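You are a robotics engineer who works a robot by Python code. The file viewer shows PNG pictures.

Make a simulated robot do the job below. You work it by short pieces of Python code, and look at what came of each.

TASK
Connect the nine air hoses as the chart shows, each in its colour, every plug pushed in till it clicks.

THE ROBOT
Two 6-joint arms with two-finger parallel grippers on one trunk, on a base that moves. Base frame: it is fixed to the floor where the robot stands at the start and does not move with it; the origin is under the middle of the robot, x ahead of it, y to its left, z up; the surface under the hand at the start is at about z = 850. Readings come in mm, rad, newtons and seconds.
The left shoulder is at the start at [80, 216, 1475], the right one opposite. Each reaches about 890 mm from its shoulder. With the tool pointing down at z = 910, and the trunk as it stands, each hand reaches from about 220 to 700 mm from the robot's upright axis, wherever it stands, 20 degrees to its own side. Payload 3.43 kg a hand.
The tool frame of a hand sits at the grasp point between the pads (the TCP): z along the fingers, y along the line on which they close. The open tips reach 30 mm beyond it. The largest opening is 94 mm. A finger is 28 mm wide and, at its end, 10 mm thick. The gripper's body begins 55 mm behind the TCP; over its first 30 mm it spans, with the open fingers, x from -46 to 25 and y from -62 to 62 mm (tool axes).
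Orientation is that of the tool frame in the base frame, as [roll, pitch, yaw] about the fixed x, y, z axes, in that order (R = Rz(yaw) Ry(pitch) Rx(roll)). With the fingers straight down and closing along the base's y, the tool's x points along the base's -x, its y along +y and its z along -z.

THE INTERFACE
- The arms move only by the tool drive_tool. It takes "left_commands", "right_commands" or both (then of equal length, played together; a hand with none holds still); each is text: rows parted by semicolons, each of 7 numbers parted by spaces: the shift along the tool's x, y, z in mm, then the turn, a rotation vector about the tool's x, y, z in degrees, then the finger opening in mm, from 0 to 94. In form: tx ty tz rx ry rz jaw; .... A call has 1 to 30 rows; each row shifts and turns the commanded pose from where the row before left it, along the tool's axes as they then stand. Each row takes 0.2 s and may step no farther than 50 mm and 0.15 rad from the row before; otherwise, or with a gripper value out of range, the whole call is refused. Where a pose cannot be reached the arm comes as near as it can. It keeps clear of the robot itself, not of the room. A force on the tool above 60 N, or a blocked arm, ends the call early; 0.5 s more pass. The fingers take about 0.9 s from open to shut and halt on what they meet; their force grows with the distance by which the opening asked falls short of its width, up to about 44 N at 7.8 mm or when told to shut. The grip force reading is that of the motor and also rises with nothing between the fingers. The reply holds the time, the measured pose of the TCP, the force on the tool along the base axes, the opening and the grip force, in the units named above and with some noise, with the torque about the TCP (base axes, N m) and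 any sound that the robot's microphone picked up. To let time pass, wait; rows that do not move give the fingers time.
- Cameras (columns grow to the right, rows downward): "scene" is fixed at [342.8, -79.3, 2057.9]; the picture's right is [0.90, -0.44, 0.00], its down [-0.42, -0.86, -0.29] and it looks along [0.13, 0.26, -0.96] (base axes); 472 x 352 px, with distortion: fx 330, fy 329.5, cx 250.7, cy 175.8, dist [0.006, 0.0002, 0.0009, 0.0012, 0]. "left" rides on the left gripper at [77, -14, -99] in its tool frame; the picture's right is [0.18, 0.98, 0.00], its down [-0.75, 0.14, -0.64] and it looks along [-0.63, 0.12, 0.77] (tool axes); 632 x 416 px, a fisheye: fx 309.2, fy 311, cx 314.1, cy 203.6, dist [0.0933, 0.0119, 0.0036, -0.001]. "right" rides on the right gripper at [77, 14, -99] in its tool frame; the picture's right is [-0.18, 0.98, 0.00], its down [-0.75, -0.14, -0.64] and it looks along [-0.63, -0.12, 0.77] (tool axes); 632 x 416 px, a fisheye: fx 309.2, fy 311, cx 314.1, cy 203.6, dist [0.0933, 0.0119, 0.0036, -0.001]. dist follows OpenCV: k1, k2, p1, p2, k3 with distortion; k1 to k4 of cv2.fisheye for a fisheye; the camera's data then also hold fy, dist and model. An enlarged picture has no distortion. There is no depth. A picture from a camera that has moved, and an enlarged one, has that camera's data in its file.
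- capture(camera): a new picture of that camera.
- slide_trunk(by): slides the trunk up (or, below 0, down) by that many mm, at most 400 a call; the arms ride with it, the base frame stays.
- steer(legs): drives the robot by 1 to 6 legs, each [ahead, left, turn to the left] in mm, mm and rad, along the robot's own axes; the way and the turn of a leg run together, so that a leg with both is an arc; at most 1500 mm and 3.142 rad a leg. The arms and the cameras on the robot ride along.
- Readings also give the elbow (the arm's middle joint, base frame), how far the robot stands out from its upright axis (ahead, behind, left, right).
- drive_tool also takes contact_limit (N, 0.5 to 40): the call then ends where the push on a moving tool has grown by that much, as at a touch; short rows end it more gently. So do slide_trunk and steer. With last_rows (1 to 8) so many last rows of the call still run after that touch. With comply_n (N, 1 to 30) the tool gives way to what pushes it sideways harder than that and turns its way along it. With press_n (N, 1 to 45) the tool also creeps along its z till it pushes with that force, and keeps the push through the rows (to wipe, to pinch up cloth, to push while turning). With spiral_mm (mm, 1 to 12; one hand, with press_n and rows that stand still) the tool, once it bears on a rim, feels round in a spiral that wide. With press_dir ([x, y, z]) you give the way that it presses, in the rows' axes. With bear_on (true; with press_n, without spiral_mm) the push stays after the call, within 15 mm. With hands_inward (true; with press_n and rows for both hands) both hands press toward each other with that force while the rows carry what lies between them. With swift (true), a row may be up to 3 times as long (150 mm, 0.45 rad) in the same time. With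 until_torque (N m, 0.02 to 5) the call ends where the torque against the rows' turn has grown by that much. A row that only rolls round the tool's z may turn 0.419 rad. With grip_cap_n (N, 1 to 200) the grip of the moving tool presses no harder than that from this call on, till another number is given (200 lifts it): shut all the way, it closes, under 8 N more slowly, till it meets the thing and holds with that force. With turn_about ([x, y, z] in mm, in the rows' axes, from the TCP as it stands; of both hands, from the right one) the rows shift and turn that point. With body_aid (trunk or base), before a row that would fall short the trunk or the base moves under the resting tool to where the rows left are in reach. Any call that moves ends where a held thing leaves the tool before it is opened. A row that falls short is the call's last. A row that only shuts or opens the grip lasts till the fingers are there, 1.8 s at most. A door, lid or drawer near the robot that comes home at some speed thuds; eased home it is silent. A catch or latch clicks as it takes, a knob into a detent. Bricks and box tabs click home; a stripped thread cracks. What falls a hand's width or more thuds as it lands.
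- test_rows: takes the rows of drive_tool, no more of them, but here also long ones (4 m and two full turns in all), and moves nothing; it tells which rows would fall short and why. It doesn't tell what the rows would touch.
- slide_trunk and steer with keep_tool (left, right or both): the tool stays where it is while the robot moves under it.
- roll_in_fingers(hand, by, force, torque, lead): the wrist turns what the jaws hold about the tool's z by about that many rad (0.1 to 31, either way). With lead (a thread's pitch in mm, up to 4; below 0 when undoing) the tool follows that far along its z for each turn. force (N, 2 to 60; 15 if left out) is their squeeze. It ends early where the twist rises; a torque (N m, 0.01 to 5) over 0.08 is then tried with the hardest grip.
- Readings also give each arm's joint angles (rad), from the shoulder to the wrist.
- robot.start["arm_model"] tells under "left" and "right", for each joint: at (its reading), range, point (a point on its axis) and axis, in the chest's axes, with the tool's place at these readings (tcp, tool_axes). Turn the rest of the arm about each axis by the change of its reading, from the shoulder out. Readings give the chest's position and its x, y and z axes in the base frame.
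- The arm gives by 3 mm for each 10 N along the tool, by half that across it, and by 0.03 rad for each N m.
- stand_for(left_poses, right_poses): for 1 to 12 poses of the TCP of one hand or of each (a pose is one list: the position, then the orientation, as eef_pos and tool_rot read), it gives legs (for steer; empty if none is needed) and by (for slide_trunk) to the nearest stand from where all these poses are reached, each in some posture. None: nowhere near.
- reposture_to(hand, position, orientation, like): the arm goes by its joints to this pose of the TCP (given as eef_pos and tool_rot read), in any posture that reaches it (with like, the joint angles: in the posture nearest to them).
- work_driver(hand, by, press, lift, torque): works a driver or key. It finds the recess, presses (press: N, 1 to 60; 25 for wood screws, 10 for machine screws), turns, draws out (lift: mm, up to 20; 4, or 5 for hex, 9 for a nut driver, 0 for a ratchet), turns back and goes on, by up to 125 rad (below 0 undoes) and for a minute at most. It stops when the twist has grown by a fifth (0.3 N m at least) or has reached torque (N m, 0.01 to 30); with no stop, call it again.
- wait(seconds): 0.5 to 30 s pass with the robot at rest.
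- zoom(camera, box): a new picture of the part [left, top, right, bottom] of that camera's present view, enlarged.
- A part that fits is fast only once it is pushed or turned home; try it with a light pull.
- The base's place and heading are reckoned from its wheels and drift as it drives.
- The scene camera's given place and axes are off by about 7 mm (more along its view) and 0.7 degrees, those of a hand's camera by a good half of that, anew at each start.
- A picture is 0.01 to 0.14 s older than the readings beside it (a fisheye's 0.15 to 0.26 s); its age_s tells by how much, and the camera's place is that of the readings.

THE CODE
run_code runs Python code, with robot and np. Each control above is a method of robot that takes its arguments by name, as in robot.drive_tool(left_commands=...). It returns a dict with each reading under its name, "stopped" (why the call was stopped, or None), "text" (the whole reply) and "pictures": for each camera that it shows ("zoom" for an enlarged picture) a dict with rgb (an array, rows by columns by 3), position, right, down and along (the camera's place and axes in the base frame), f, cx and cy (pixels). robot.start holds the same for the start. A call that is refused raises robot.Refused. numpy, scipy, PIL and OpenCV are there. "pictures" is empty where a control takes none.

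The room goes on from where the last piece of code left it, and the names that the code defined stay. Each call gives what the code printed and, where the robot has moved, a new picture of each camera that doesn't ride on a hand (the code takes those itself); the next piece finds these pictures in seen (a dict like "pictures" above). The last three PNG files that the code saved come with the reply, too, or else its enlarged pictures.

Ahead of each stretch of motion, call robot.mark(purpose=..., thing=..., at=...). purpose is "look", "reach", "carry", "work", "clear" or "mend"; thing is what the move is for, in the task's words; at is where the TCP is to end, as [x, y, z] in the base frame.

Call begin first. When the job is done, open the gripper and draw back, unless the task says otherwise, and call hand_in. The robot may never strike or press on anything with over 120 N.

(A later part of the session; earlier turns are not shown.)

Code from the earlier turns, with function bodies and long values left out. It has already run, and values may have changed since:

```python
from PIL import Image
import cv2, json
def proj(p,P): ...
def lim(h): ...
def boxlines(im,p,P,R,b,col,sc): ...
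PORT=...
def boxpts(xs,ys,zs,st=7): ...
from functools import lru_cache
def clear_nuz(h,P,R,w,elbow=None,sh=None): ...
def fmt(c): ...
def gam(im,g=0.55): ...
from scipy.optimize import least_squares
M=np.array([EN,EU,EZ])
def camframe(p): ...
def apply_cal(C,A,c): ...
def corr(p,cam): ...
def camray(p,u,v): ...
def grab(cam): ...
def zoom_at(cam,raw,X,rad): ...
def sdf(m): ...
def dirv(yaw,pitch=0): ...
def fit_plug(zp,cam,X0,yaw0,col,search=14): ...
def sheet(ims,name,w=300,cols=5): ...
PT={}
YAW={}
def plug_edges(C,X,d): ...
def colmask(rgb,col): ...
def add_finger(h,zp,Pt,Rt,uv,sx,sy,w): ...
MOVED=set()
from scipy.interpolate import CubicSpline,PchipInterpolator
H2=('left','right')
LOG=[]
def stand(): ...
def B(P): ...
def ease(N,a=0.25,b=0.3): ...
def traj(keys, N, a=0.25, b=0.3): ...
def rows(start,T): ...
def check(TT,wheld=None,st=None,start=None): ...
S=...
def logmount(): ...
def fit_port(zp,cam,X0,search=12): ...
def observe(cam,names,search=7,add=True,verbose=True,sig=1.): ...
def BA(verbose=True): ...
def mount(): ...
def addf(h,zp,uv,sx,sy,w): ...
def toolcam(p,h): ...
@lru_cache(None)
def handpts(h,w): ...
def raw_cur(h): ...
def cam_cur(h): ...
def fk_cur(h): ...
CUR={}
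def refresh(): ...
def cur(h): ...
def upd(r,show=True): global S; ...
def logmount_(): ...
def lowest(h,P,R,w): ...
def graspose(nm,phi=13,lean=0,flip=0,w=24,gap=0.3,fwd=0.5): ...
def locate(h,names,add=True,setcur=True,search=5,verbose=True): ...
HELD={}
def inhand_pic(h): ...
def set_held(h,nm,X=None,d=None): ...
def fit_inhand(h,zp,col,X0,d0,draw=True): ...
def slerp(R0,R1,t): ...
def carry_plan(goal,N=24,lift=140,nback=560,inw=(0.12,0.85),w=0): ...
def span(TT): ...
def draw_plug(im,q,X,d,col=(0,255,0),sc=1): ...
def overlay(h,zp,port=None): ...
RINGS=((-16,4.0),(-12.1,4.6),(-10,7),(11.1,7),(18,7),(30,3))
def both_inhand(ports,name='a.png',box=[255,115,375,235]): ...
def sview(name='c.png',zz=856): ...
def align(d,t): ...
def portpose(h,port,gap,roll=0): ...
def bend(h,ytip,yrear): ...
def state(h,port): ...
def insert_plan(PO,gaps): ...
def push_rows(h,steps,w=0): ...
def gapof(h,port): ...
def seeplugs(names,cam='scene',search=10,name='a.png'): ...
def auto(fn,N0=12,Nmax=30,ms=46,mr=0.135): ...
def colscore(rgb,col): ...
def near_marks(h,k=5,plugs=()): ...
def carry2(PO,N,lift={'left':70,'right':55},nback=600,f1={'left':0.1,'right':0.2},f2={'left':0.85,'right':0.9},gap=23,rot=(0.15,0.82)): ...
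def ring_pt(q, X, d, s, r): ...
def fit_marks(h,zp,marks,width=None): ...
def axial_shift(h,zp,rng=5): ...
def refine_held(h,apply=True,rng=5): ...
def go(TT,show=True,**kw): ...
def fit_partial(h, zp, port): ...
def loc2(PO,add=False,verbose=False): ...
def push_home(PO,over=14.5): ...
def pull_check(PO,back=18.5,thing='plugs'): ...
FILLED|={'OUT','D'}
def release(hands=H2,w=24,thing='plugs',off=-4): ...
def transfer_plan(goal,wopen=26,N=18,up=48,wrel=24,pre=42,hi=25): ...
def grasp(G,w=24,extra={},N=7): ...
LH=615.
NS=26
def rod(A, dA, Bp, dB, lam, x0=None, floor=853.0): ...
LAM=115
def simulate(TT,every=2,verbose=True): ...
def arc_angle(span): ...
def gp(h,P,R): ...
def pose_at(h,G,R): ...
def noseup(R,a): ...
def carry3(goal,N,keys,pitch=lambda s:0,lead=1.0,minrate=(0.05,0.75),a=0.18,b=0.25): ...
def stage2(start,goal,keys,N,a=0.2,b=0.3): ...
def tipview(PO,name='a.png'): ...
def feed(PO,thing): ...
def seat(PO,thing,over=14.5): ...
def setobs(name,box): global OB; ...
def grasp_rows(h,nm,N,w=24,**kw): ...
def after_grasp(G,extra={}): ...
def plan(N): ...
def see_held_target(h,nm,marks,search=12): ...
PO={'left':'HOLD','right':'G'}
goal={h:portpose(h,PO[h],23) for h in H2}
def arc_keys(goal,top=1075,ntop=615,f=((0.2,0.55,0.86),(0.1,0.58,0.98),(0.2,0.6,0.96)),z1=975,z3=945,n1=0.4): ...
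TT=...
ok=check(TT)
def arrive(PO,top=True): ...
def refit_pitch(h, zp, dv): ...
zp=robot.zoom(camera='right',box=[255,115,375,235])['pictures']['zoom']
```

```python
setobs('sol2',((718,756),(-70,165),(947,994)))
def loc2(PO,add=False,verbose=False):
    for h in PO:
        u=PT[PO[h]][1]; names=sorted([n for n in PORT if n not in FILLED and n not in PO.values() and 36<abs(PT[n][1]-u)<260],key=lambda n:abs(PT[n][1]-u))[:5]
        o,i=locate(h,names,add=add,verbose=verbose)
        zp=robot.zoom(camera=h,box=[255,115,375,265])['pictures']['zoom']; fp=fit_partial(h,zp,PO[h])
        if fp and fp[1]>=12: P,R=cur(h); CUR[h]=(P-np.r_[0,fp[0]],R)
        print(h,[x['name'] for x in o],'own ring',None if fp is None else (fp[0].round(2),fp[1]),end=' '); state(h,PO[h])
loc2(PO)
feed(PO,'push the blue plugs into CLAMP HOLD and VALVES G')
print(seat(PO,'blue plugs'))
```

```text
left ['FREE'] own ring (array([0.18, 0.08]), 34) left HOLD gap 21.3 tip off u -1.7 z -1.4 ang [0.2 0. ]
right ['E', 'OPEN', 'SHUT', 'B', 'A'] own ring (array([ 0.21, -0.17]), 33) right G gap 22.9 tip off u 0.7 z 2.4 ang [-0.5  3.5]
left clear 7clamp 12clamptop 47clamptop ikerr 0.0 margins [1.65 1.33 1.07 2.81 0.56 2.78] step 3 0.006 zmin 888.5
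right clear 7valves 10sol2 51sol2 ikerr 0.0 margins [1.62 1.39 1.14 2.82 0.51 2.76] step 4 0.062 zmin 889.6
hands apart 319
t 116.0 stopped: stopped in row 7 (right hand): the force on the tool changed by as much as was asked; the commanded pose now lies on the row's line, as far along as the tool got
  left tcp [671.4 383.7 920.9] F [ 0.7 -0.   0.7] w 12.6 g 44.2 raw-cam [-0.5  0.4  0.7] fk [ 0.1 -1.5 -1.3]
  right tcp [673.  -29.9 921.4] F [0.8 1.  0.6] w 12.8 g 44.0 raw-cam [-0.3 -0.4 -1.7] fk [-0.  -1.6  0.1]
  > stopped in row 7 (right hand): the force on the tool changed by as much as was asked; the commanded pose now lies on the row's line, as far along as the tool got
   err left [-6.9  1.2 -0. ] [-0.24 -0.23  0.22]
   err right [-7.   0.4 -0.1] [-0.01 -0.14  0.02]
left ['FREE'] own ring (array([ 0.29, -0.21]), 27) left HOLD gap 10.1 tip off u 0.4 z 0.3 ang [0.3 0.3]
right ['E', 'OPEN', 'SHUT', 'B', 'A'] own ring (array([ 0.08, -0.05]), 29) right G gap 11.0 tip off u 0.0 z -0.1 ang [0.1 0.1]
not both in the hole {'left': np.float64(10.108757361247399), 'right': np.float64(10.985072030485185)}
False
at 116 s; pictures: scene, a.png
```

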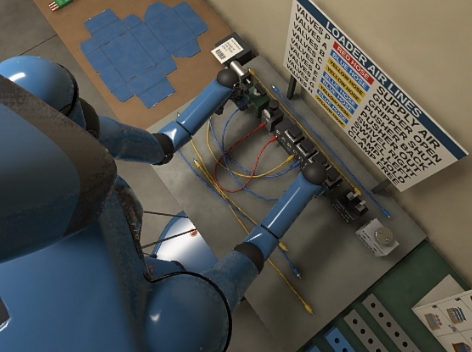

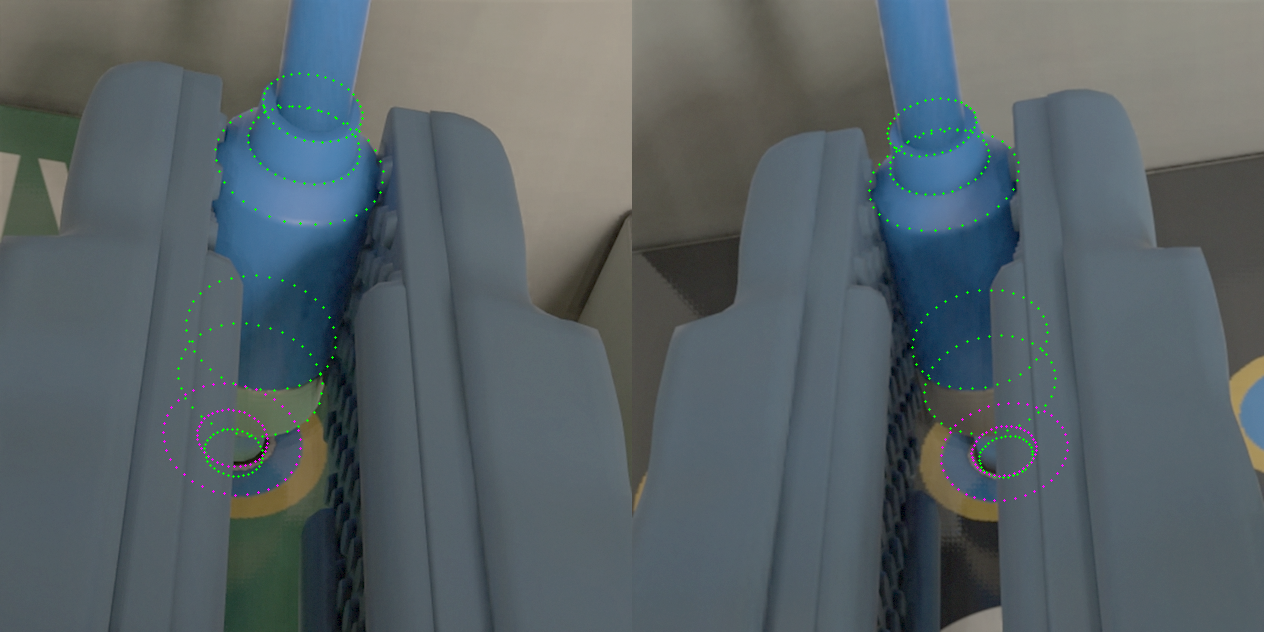

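```python
def push_home(PO,over=14.5):
    TT={}
    for h in PO:
        g=gapof(h,PO[h]); TT[h]=push_rows(h,[(g+over)/7]*7+[0,0])
    r=go(TT,contact_limit=34); loc2(PO)
    n=r['text'].count('snap'); print('snaps',n); return n,r
def seat(PO,thing,over=14.5,gmax=11.3):
    g={h:gapof(h,PO[h]) for h in PO}
    if max(g.values())>gmax: print('not both in the hole',g); return False
    n,r=push_home(PO,over)
    if n==len(PO) and not r['stopped'] and all(abs(gapof(h,PO[h]))<1.5 for h in PO):
        f=pull_check(PO,back=over+4,thing=thing); print(f)
        ok=all(v>1.5 for v in f.values()) and all(abs(gapof(h,PO[h]))<1.5 for h in PO)
        if ok: FILLED.update(PO.values())
        return ok
    both_inhand(PO,'a.png'); return False
print(seat(PO,'blue plugs'))
```

```text
t 118.0 stopped: None
  left tcp [682.2 383.2 920.8] F [-16.9   0.6   0.1] w 12.6 g 44.1 raw-cam [ 0.3  0.4 -0.3] fk [ 2.  -0.4  1. ]
  right tcp [683.4 -30.8 921.7] F [-25.2  -0.3   0.8] w 12.8 g 43.7 raw-cam [0.4 0.2 0.2] fk [ 1.2 -1.3 -0.7]
  > left_mean force: [-16.96, -2.74, -0.46]
  > right_mean force: [-24.42, -5.7, -0.39]
  > heard: snap, snap
   err left [-14.5   0.3  -0.3] [0.27 1.59 0.12]
   err right [-15.   -0.6   0.4] [-0.16 -0.2  -0.22]
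left ['FREE'] own ring None left HOLD gap 0.1 tip off u 0.6 z -0.2 ang [ 0.4 -1.4]
right ['E', 'OPEN', 'SHUT', 'B'] own ring None right G gap 0.3 tip off u 0.0 z -0.0 ang [-0.1  0.3]
snaps 2
t 119.3 stopped: None
  left tcp [681.8 383.4 920.2] F [ 9.1  1.8 -0.1] w 12.6 g 43.8 raw-cam [-0.1  0.   0.6] fk [-1.3 -0.5 -0.3]
  right tcp [683.5 -30.9 921.3] F [ 3.7 -0.1  1.2] w 12.8 g 44.4 raw-cam [0.3 0.1 0.6] fk [-1.1 -0.  -0.1]
  > left_mean force: [5.73, 3.02, -0.08]
  > right_mean force: [3.1, 0.57, 1.19]
   err left [17.5  0.6 -1.3] [ 0.03 -1.62  0.01]
   err right [18.4 -0.8 -0. ] [ 0.1  -0.13  0.29]
left ['FREE'] own ring None left HOLD gap -0.1 tip off u 0.6 z -0.3 ang [0.4 0.3]
right ['E', 'OPEN', 'SHUT', 'B'] own ring None right G gap 0.1 tip off u -0.1 z -0.1 ang [0.2 0.5]
{'left': np.float64(6.210679349084496), 'right': np.float64(3.1515947437127356)}
True
at 119 s; pictures: scene, a.png
```

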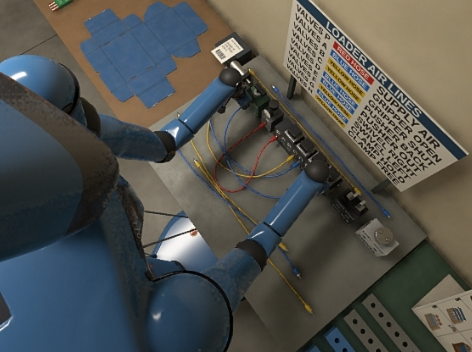

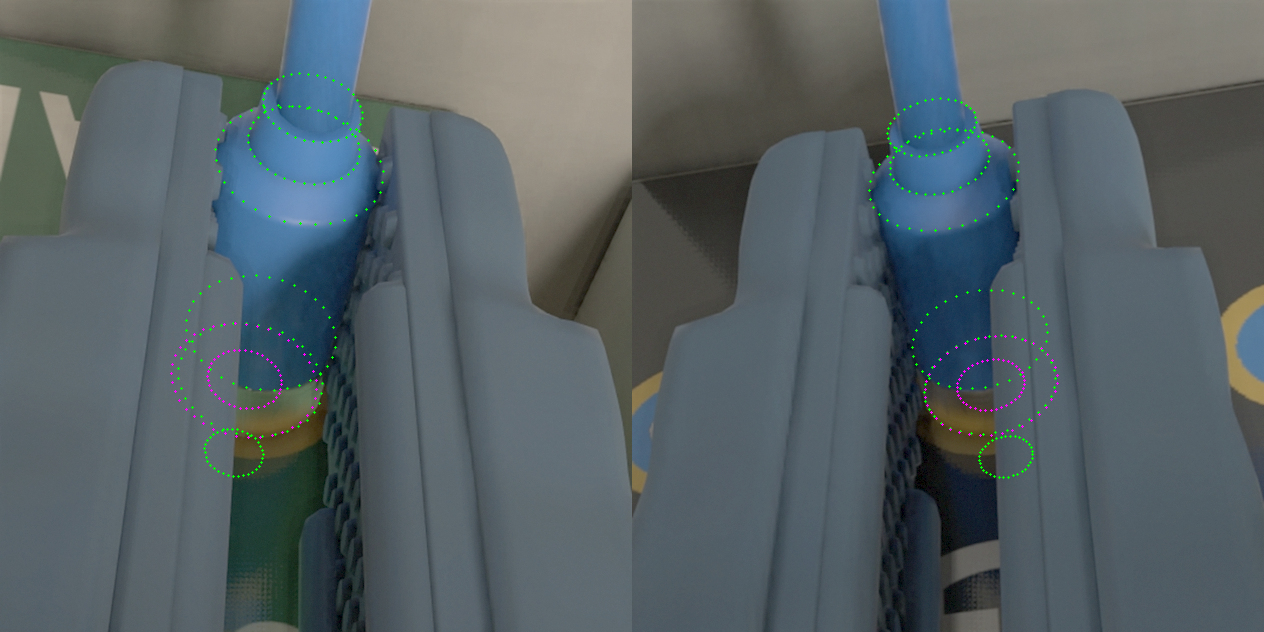

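```python
for r in LOG[-3:]:
    print(r['clock'],*[f"{h[0]} F{(M@np.array(r[h+'_ft_force'])).round(1)} T{(M@np.array(r[h+'_wrist_torque'])).round(2)} w{r[h+'_gripper_width']}" for h in H2])
PT['7L']=np.array([461,507,857.1]); YAW['7L']=np.radians(80); MOVED.add('7L')
PT['7R']=np.array([467,-130,857.1]); YAW['7R']=np.radians(-81)
seeplugs(['7L','7R','8L','8R','9L','9R'],search=10)
P,R=cur('right'); raw=grab('scene'); p=zoom_at('scene',raw,P-80*R[:,2],90); q=corr(p,'scene'); sc=3
im=cv2.resize(gam(p['rgb'],0.6),None,fx=sc,fy=sc,interpolation=cv2.INTER_CUBIC)
boxlines(im,q,P,R,((-46,-25),(-20,20),(-130,-75)),(255,255,0),sc); Image.fromarray(im).save('b.png')
sview()
```

```text
116.0 l F[ 0.7 -0.   0.7] T[ 0.03 -0.04  0.  ] w12.6 r F[0.8 1.  0.6] T[-0.02 -0.05  0.01] w12.8
118.0 l F[-16.9   0.6   0.1] T[0.02 0.33 0.04] w12.6 r F[-25.2  -0.3   0.8] T[ 0.09 -0.55 -0.29] w12.8
119.3 l F[ 9.1  1.8 -0.1] T[ 0.04 -0.2   0.05] w12.6 r F[ 3.7 -0.1  1.2] T[-0.02 -0.27 -0.09] w12.8
scene 7L [459.9 513.6 857.1] d [-1.1  6.6  0. ] yaw 96.1 e 6.43 BAD
scene 7R [ 466.2 -131.   857.1] d [-0.8 -1.   0. ] yaw -79.7 e 0.16 
scene 8L [384.8 416.1 857.2] d [9.2 3.8 0. ] yaw 94.6 e 3.27 BAD
scene 8R [ 449.5 -226.1  857.2] d [0. 0. 0.] yaw -93.6 e 0.13 
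scene 9L [403.  303.5 857.2] d [0.  0.1 0. ] yaw 92.7 e 0.18 
scene 9R [ 405.9 -343.4  857.2] d [-0.1  0.   0. ] yaw -89.2 e 0.15
at 119 s; pictures: a.png, b.png, c.png
```

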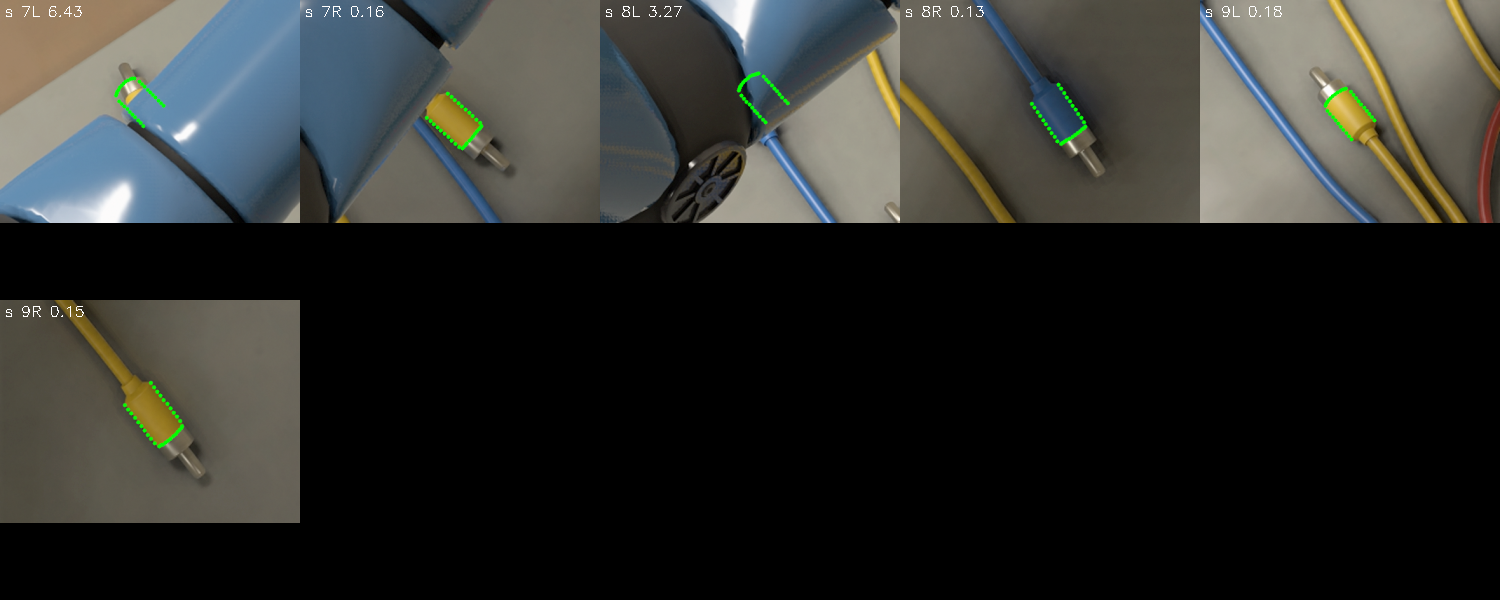

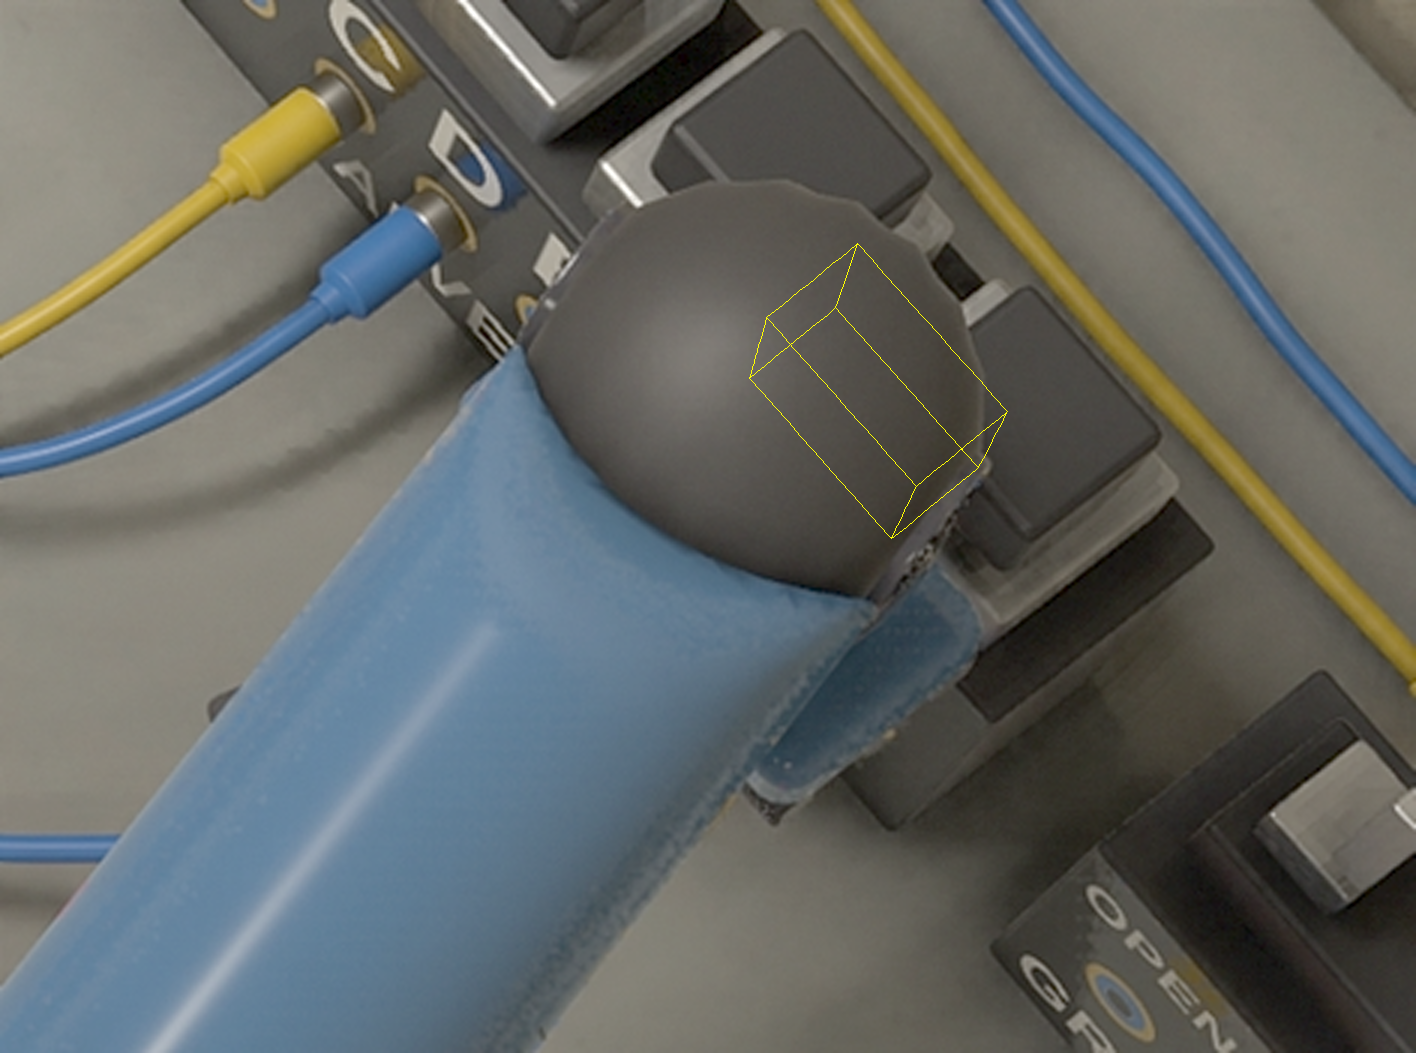

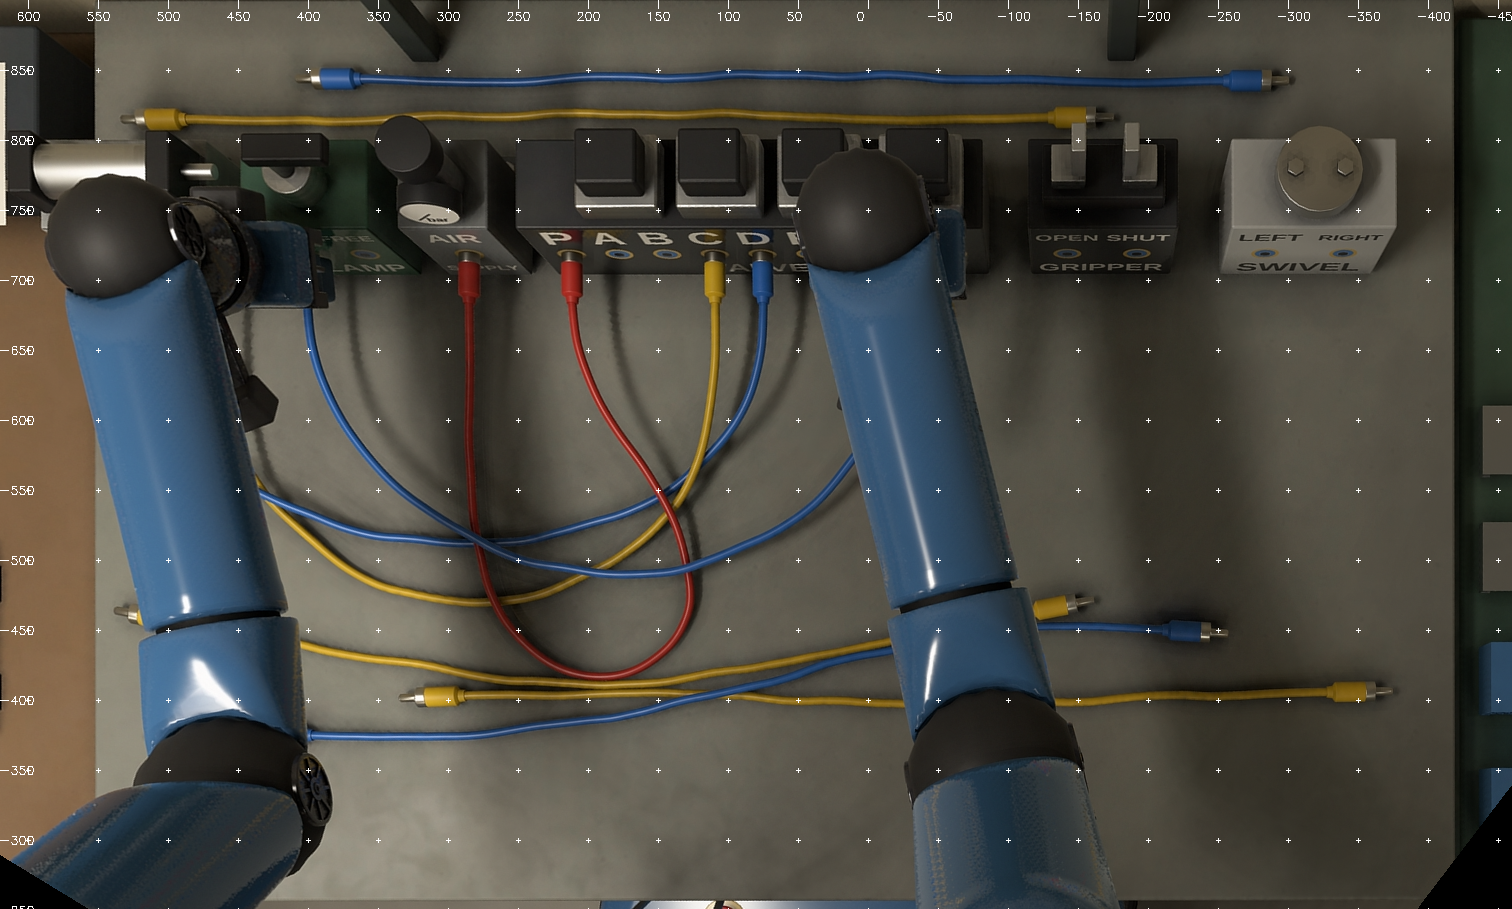

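```python
@lru_cache(None)
def handpts(h,w):
    s=-1 if h=='left' else 1
    f=[boxpts((-14,14),(w/2,w/2+7),(0,30)),boxpts((-14,14),(-w/2-7,-w/2),(0,30)),boxpts((-14,14),(w/2,w/2+11),(0,26)),boxpts((-14,14),(-w/2-11,-w/2),(0,26))]
    b=[boxpts((-14,14),(w/2,w/2+15),(-58,0)),boxpts((-14,14),(-w/2-15,-w/2),(-58,0)),boxpts((-25,25),(-47,47),(-125,-56)),boxpts((-46,-25),(-20,20),(-130,-56)),boxpts((68,104),(s*14-15,s*14+17),(-125,-90)),boxpts((25,80),(s*10-8,s*10+8),(-128,-112))]
    return np.vstack(f),np.vstack(b)
setobs('sol2',((719.5,756),(-70,165),(947,994)))
PHI=15
release(thing='blue plugs')
YAW['8L']=np.radians(88.4); YAW['8R']=np.radians(-93.7)
robot.mark(purpose='reach',thing='both plugs of a blue hose (for VALVES A - GRIPPER OPEN)',at=B(graspose('8L',PHI)[0]))
TT=auto(lambda N:transfer_plan({'left':graspose('8L',PHI),'right':graspose('8R',PHI)},N=N))
for h in H2: print(h,clear_nuz(h,*cur(h),24))
ok=check(TT); print(ok)
print(robot.test_rows(**{h+'_commands':rows(cur(h),T) for h,T in TT.items()})['text'])
```

```text
t 121.6 stopped: None
  left tcp [681.8 383.5 920.5] F [-0.7 -0.2 -0.4] w 23.7 g 0.1 raw-cam [-0.4  0.3 -0.3] fk [ 0.7 -0.5  2.1]
  right tcp [683.3 -30.9 921.4] F [-1.1 -0.5 -0.2] w 23.7 g 0.0 raw-cam [-0.4  0.4 -0.4] fk [-0.2  0.3  1. ]
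  > left_mean force: [0.44, -0.12, -0.14]
  > right_mean force: [0.13, -0.01, -0.07]
rows 18
left ((np.float64(3.4454974854226066), 'clamp'), (np.float64(2.146883650137042), 'cyl'), (np.float64(44.34390595164402), 'clamptop'))
right ((np.float64(3.546743121094778), 'valves'), (np.float64(0.432237303142756), 'sol2'), (np.float64(49.74664171818334), 'sol2'))
left clear 5clamp 5cyl 51clamptop ikerr 0.0 margins [1.58 0.64 0.32 2.61 0.33 1.74] step 32 0.122 zmin 890.9
right clear 5valves 2sol2 58sol2 ikerr 0.0 margins [1.6  0.87 0.47 2.59 0.21 1.47] step 30 0.13 zmin 890.9
hands apart 288
True
every row is in reach
at 122 s; pictures: scene
```

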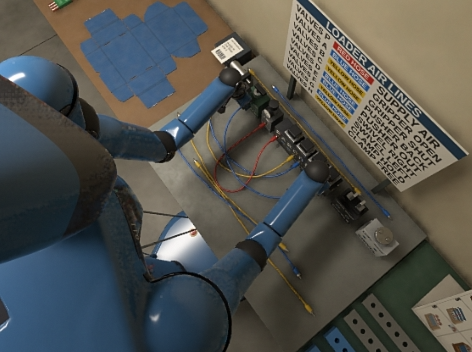

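```python
go(TT)
o1,i1=locate('left',['8L','9L'],add=False); o2,i2=locate('right',['8R','9R'],add=False)
o3,i3=observe('left',['7L'],search=10,add=False)
if o3: PT['7L']=o3[0]['X']; YAW['7L']=o3[0]['yaw']
sheet(i1+i2+i3,'a.png'); sview(); Image.fromarray(np.hstack([grab(h)['rgb'] for h in H2])).save('b.png')
```

```text
t 125.6 stopped: None
  left tcp [375.2 397.3 924.6] F [ 0.5 -0.5 -0.1] w 25.5 g 0.0 raw-cam [ 0.4  0.1 -0.5] fk [ 0.  -0.5  1.3]
  right tcp [ 451.4 -209.8  924.8] F [-0.5 -0.   0.7] w 25.8 g 0.0 raw-cam [ 0.4  1.1 -0.4] fk [-0.1  0.2  1. ]
   err left [0.  2.3 1.1] [-0.18  0.37 -0.27]
   err right [ 0.8 -0.9  1.3] [0.17 0.65 0.21]
left 8L [375.3 410.7 857.2] d [-0.4 -1.6  0. ] yaw 88.5 e 0.18 
left vision [375.4 398.  925.4] minus readings [0.1 0.7 0.9]
right 8R [ 449.9 -225.6  857.2] d [0.4 0.6 0. ] yaw -93.9 e 0.08 
right 9R [ 408.8 -342.6  857.2] d [2.8 0.8 0. ] yaw -98.7 e 1.3 BAD
right vision [ 451.  -210.5  925.2] minus readings [-0.4 -0.7  0.4]
left 7L [457.9 505.2 857.1] d [-3.1 -1.8  0. ] yaw 79.7 e 0.15
at 126 s; pictures: scene, a.png, c.png, b.png
```

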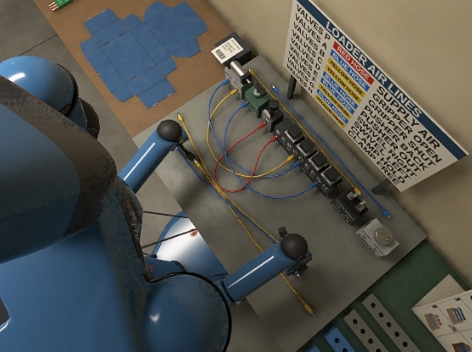

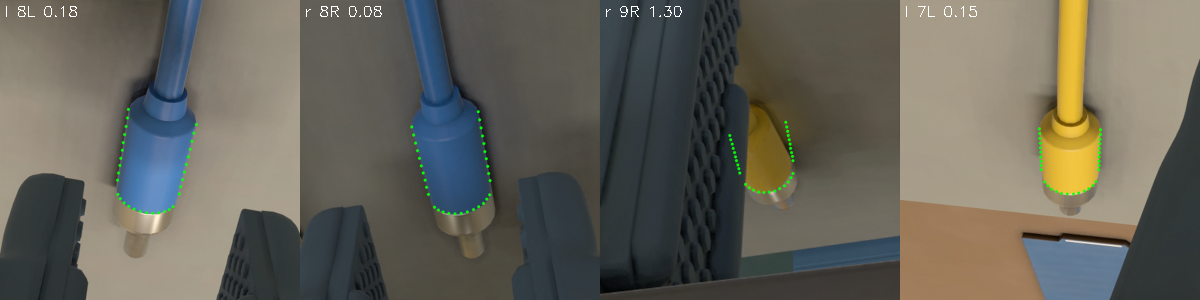

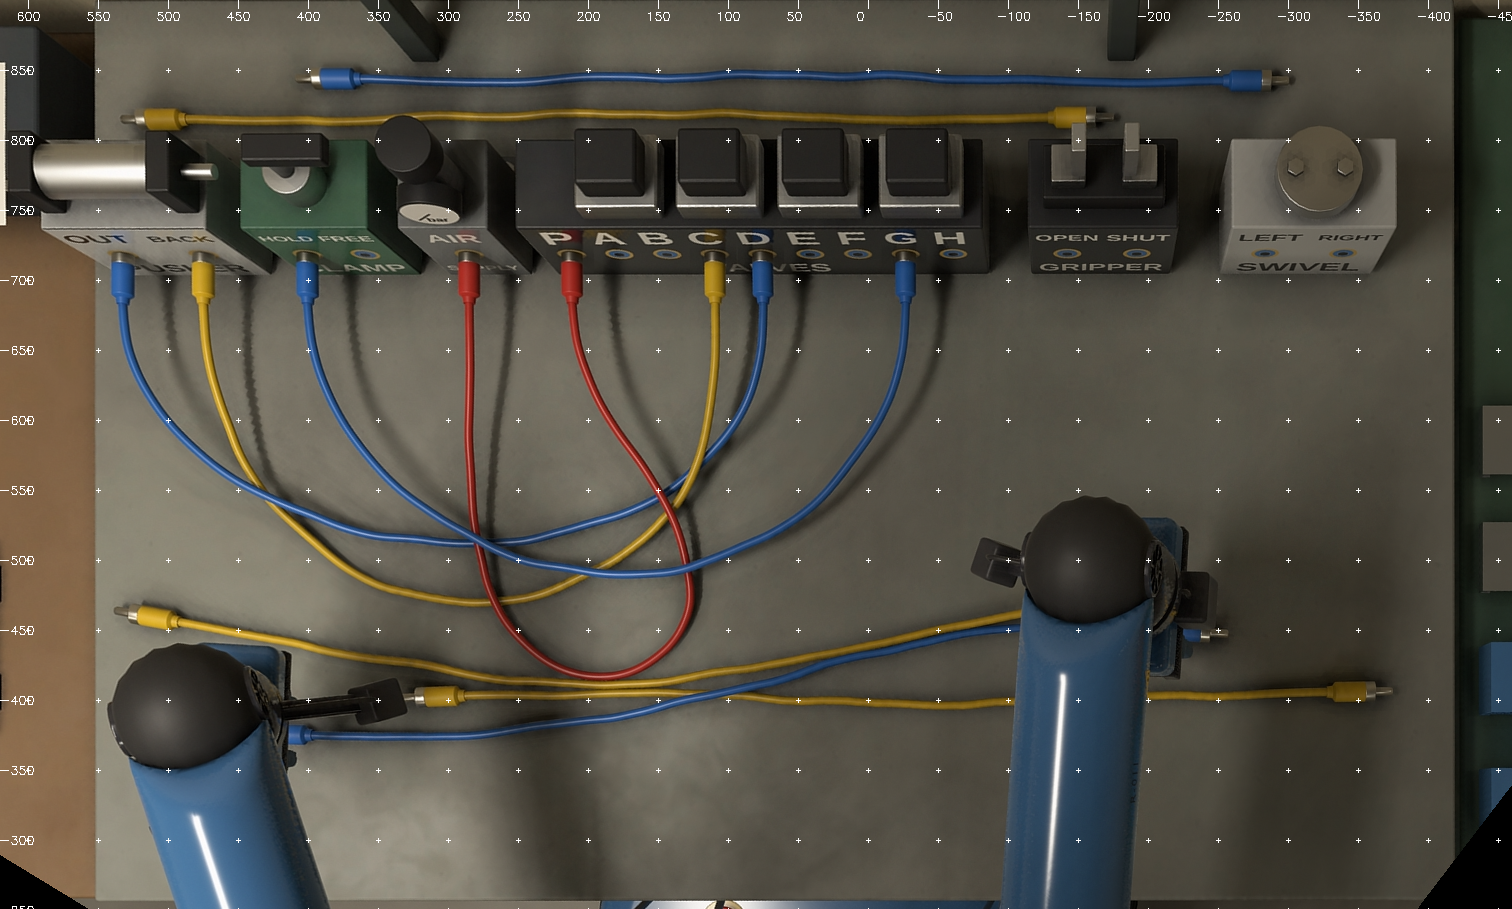

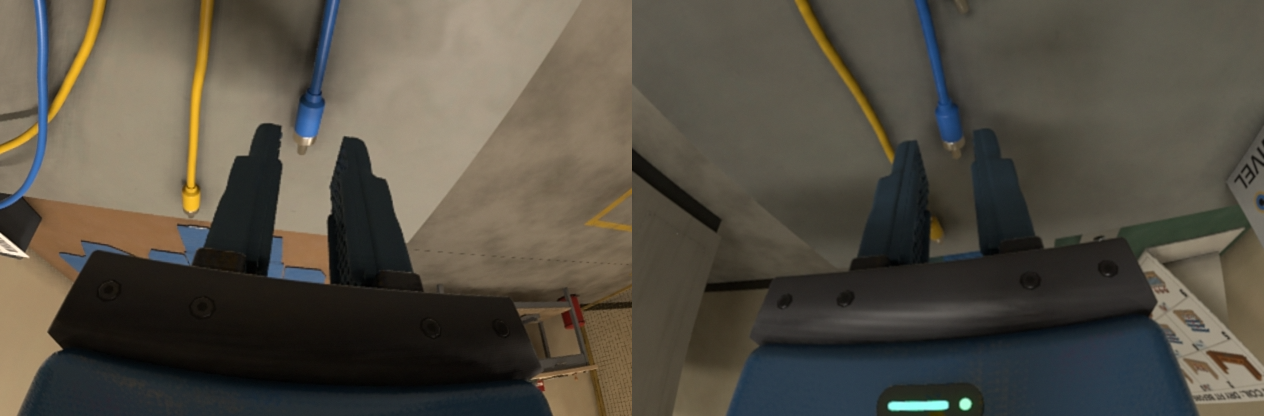

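```python
grasp({'left':('8L',{'phi':PHI,'gap':0.1}),'right':('8R',{'phi':PHI,'gap':0.1})},extra={'left':['7L'],'right':[]})
assert all(12<S[h+'_gripper_width']<14 for h in H2)
def sim_stats(TT):
    X=None; out=[]
    for i in range(len(TT['left'])):
        E={}
        for h in H2:
            P,R,_=TT[h][i]; d=R@HELD[h]['d']; E[h]=(P+R@HELD[h]['X']-16*d,-d,R)
        A,Bp=E['left'][0],E['right'][0]; t=np.linspace(0,1,NS+1)[:,None]
        X=A+t*(Bp-A)+np.sin(np.pi*t)**2*np.array([-8,0,-8]) if X is None else X+(1-t)*(A-X[0])+t*(Bp-X[-1])
        X=rod(A,E['left'][1],Bp,E['right'][1],LAM,X); l=LH/NS
        m=[E[h][2].T@np.cross(E[h][1],t1/np.linalg.norm(t1))*2/l*1000 for h,t1 in(('left',X[1]-X[0]),('right',X[-2]-X[-1]))]
        out.append([max(abs(m[0][1]),abs(m[1][1])),max(abs(m[0][2]),abs(m[1][2])),*X[NS//2],X[:,2].min(),np.linalg.norm(A-Bp)])
    return np.array(out)
def carry4(goal,N,top,ntop,amp,fl,fr,z1=960,n1=0.3,z3=940,n3=35,sk=(0.22,0.55,0.85),pk=0.6):
    keys={}
    for h,ff in(('left',fl),('right',fr)):
        G0=gp(h,*cur(h)); G1=gp(h,*goal[h]); u=lambda x:G0[1]+x*(G1[1]-G0[1])
        keys[h]=[(sk[0],(G0[0]+n1*(ntop-G0[0]),u(ff[0]),max(z1,G0[2]+60))),(sk[1],(ntop,u(ff[1]),top)),(sk[2],(G1[0]-n3,u(ff[2]),z3))]
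    pf=PchipInterpolator([0,0.06,pk-0.25,pk,0.85,0.98,1],np.array([0,0,0.65,1,0.42,0,0])*amp)
    return carry3(goal,N,keys,pitch=lambda s:float(pf(s)),a=0.15,b=0.22)
def show_stats(st,every=2):
    print('max pitch %.1f'%st[:,0].max())
    for i in list(range(0,len(st)-1,every))+[len(st)-1]: print(i,'pitch %.1f yaw %.1f mid %.0f %.0f %.0f low %.0f span %.0f'%tuple(st[i]))
PO={'left':'A','right':'OPEN'}; goal={h:portpose(h,PO[h],23) for h in H2}
for top,ntop,amp in((1030,560,28),(1060,575,34)):
    TT=auto(lambda N:carry4(goal,N,top,ntop,amp,(0.12,0.75,0.99),(0.2,0.8,1.0)),N0=20,ms=45,mr=0.146); print(check(TT)); show_stats(sim_stats(TT))
```

```text
left clear 307pusher 283clamp 303clamp ikerr 0.0 margins [1.53 0.66 0.45 2.61 0.47 1.76] step 8 0.002 zmin 850.1
right clear 231grip 206grip 227grip ikerr 0.0 margins [1.76 0.87 0.6  2.6  0.32 1.48] step 8 0.004 zmin 850.1
hands apart 300
t 128.2 stopped: None
  left tcp [375.6 405.  882.5] F [-0.   0.5 -0.4] w 12.8 g 43.9 raw-cam [-0.2  0.2  0.2] fk [ 0.4 -0.3  1.4]
  right tcp [ 451.2 -219.9  883.1] F [-0.3  0.3  1.2] w 12.7 g 43.7 raw-cam [-0.3  0.7 -0.4] fk [0.3 0.2 0.9]
  > left_mean force: [-0.25, -0.52, 0.98]
  > right_mean force: [-0.26, -0.19, 0.95]
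   err left [ 0.1 -1.  -0.2] [ 0.01  0.24 -0.4 ]
   err right [ 1.3 -0.1  0.4] [-0.34 -0.05 -0.23]
left ['7L'] [375.5 404.9 882.3] low 849.7
left holds 8L [-0.6  0.  26.2] phi 15.0
left axial shift -0.95 (contrast 1.06)
right [] [ 451.2 -219.9  883.1] low 850.4
right holds 8R [ 0.75  0.   26.65] phi 15.3
right axial shift 0.90 (contrast 0.87)
rows 24
left clear 26valves 29sol 77sol2 ikerr 0.0 margins [1.48 0.63 0.22 2.45 0.49 1.86] step 35 0.139 zmin 855.9
right clear 27grip 31griptop 74gripjaw ikerr 0.0 margins [1.76 0.73 0.23 2.48 0.37 1.56] step 24 0.146 zmin 856.6
hands apart 216
True
max pitch 11.2
0 pitch 3.6 yaw 1.3 mid 399 91 853 low 853 span 611
2 pitch 7.9 yaw 6.0 mid 402 91 853 low 853 span 601
4 pitch 9.3 yaw 9.3 mid 407 87 861 low 861 span 580
6 pitch 9.5 yaw 9.6 mid 412 80 864 low 864 span 548
8 pitch 11.0 yaw 8.0 mid 421 64 854 low 854 span 488
10 pitch 11.1 yaw 5.7 mid 431 46 853 low 853 span 424
12 pitch 10.6 yaw 5.0 mid 447 33 852 low 852 span 381
14 pitch 8.4 yaw 2.8 mid 430 25 852 low 852 span 350
16 pitch 7.3 yaw 1.4 mid 410 17 852 low 852 span 324
18 pitch 7.2 yaw 1.0 mid 408 13 852 low 852 span 312
20 pitch 7.9 yaw 1.0 mid 419 12 853 low 853 span 310
22 pitch 7.3 yaw 1.0 mid 427 12 853 low 853 span 309
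23 pitch 7.1 yaw 1.1 mid 428 12 853 low 853 span 309
rows 28
left clear 26valves 29sol 77sol2 ikerr 0.0 margins [1.46 0.63 0.18 2.43 0.5  1.84] step 32 0.138 zmin 854.0
right clear 27grip 31griptop 74gripjaw ikerr 0.0 margins [1.74 0.73 0.19 2.43 0.39 1.54] step 22 0.145 zmin 854.7
hands apart 216
True
max pitch 11.5
0 pitch 3.3 yaw 1.3 mid 400 91 853 low 853 span 611
2 pitch 6.9 yaw 4.2 mid 399 91 853 low 853 span 605
4 pitch 9.1 yaw 9.1 mid 410 89 853 low 853 span 588
6 pitch 8.6 yaw 9.9 mid 415 84 865 low 865 span 568
8 pitch 9.1 yaw 9.8 mid 424 75 870 low 870 span 530
10 pitch 10.3 yaw 8.7 mid 440 60 872 low 872 span 476
12 pitch 11.1 yaw 7.7 mid 463 45 873 low 873 span 422
14 pitch 11.5 yaw 6.9 mid 486 34 867 low 867 span 385
16 pitch 9.7 yaw 3.9 mid 478 26 852 low 852 span 356
18 pitch 7.2 yaw 1.7 mid 432 20 852 low 852 span 332
20 pitch 6.6 yaw 1.0 mid 410 15 852 low 852 span 316
22 pitch 6.9 yaw 1.0 mid 411 13 853 low 853 span 311
24 pitch 7.8 yaw 1.0 mid 420 12 853 low 853 span 310
26 pitch 7.3 yaw 1.0 mid 427 12 853 low 853 span 309
27 pitch 7.1 yaw 1.1 mid 428 12 853 low 853 span 309
at 128 s; pictures: scene, a.png
```

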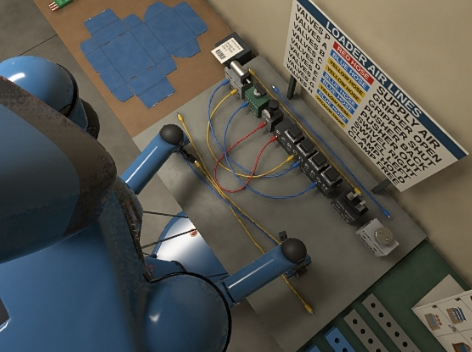

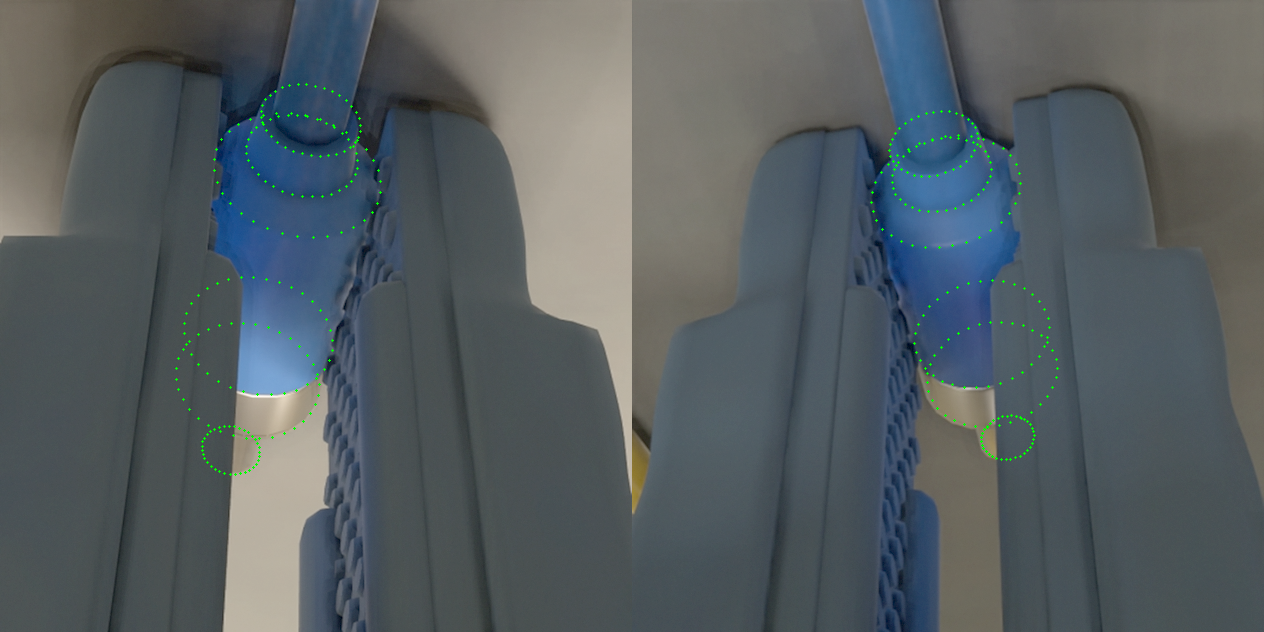

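```python
TT=auto(lambda N:carry4(goal,N,1015,535,22,(0.12,0.75,0.99),(0.2,0.8,1.0),n3=42,z3=935,n1=0.25),N0=20,ms=45,mr=0.146); ok=check(TT); st=sim_stats(TT); show_stats(st)
assert ok and st[:,0].max()<11.6
print(robot.test_rows(**{h+'_commands':rows(cur(h),T) for h,T in TT.items()})['text'])
robot.mark(purpose='carry',thing='blue hose to VALVES A and GRIPPER OPEN',at=B(TT['left'][-1][0]))
go(TT); arrive(PO)
```

```text
rows 21
left clear 26valves 29sol 77sol2 ikerr 0.0 margins [1.43 0.61 0.21 2.45 0.48 1.87] step 38 0.138 zmin 857.9
right clear 27grip 31griptop 74gripjaw ikerr 0.0 margins [1.75 0.73 0.23 2.5  0.35 1.57] step 28 0.146 zmin 858.7
hands apart 216
max pitch 11.0
0 pitch 3.9 yaw 1.3 mid 397 91 853 low 853 span 610
2 pitch 8.8 yaw 7.4 mid 400 90 853 low 853 span 598
4 pitch 9.9 yaw 8.9 mid 397 85 864 low 864 span 571
6 pitch 11.0 yaw 7.5 mid 395 72 853 low 853 span 519
8 pitch 10.8 yaw 3.4 mid 382 51 852 low 852 span 442
10 pitch 10.1 yaw 2.5 mid 392 36 852 low 852 span 383
12 pitch 9.0 yaw 2.7 mid 397 26 852 low 852 span 351
14 pitch 7.8 yaw 1.4 mid 391 17 852 low 852 span 322
16 pitch 7.5 yaw 1.0 mid 403 13 852 low 852 span 311
18 pitch 7.8 yaw 1.0 mid 420 12 853 low 853 span 310
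20 pitch 7.1 yaw 1.1 mid 428 12 853 low 853 span 309
left hand would fall short: row 1, 2 (row 1: the arm would meet the robot's body; short by 8.0 mm and 0.087 rad; another posture of the arm reaches the last pose; with body_aid the robot looks for a place from which the rows are in reach)
t 128.9 stopped: None
  left tcp [375.3 405.  882.5] F [ 0.1 -0.7  1.2] w 12.8 g 43.8 raw-cam [-0.2  0.2  0.2] fk [0.5 0.1 1.5]
  right tcp [ 451.  -218.7  890.9] F [ 0.4 -0.6 -1.2] w 12.7 g 44.4 raw-cam [ 0.4  0.4 -0.3] fk [0.8 0.3 1.5]
  > left hand out of reach, approached as far as the arm can: row 1 (row 1: the arm would meet the robot's body; short by 8.0 mm and 0.087 rad)
   err left [-282.8  237.8  -38. ] [ 0.24  0.19 87.94]
   err right [-206.7  -76.5  -30.3] [ 2.000e-02 -1.300e-01 -8.813e+01]
left axial shift -0.00 (contrast 1.06)
right axial shift -0.00 (contrast 0.89)
left [] own ring None left A gap 312.1 tip off u 275.1 z -38.0 ang [57.3  0. ]
right [] own ring None right OPEN gap 236.7 tip off u -114.8 z -30.2 ang [-57.3   0.1]
left px per mm 14.3
right px per mm 14.3
at 129 s; pictures: scene, a.png, b.png, c.png
```

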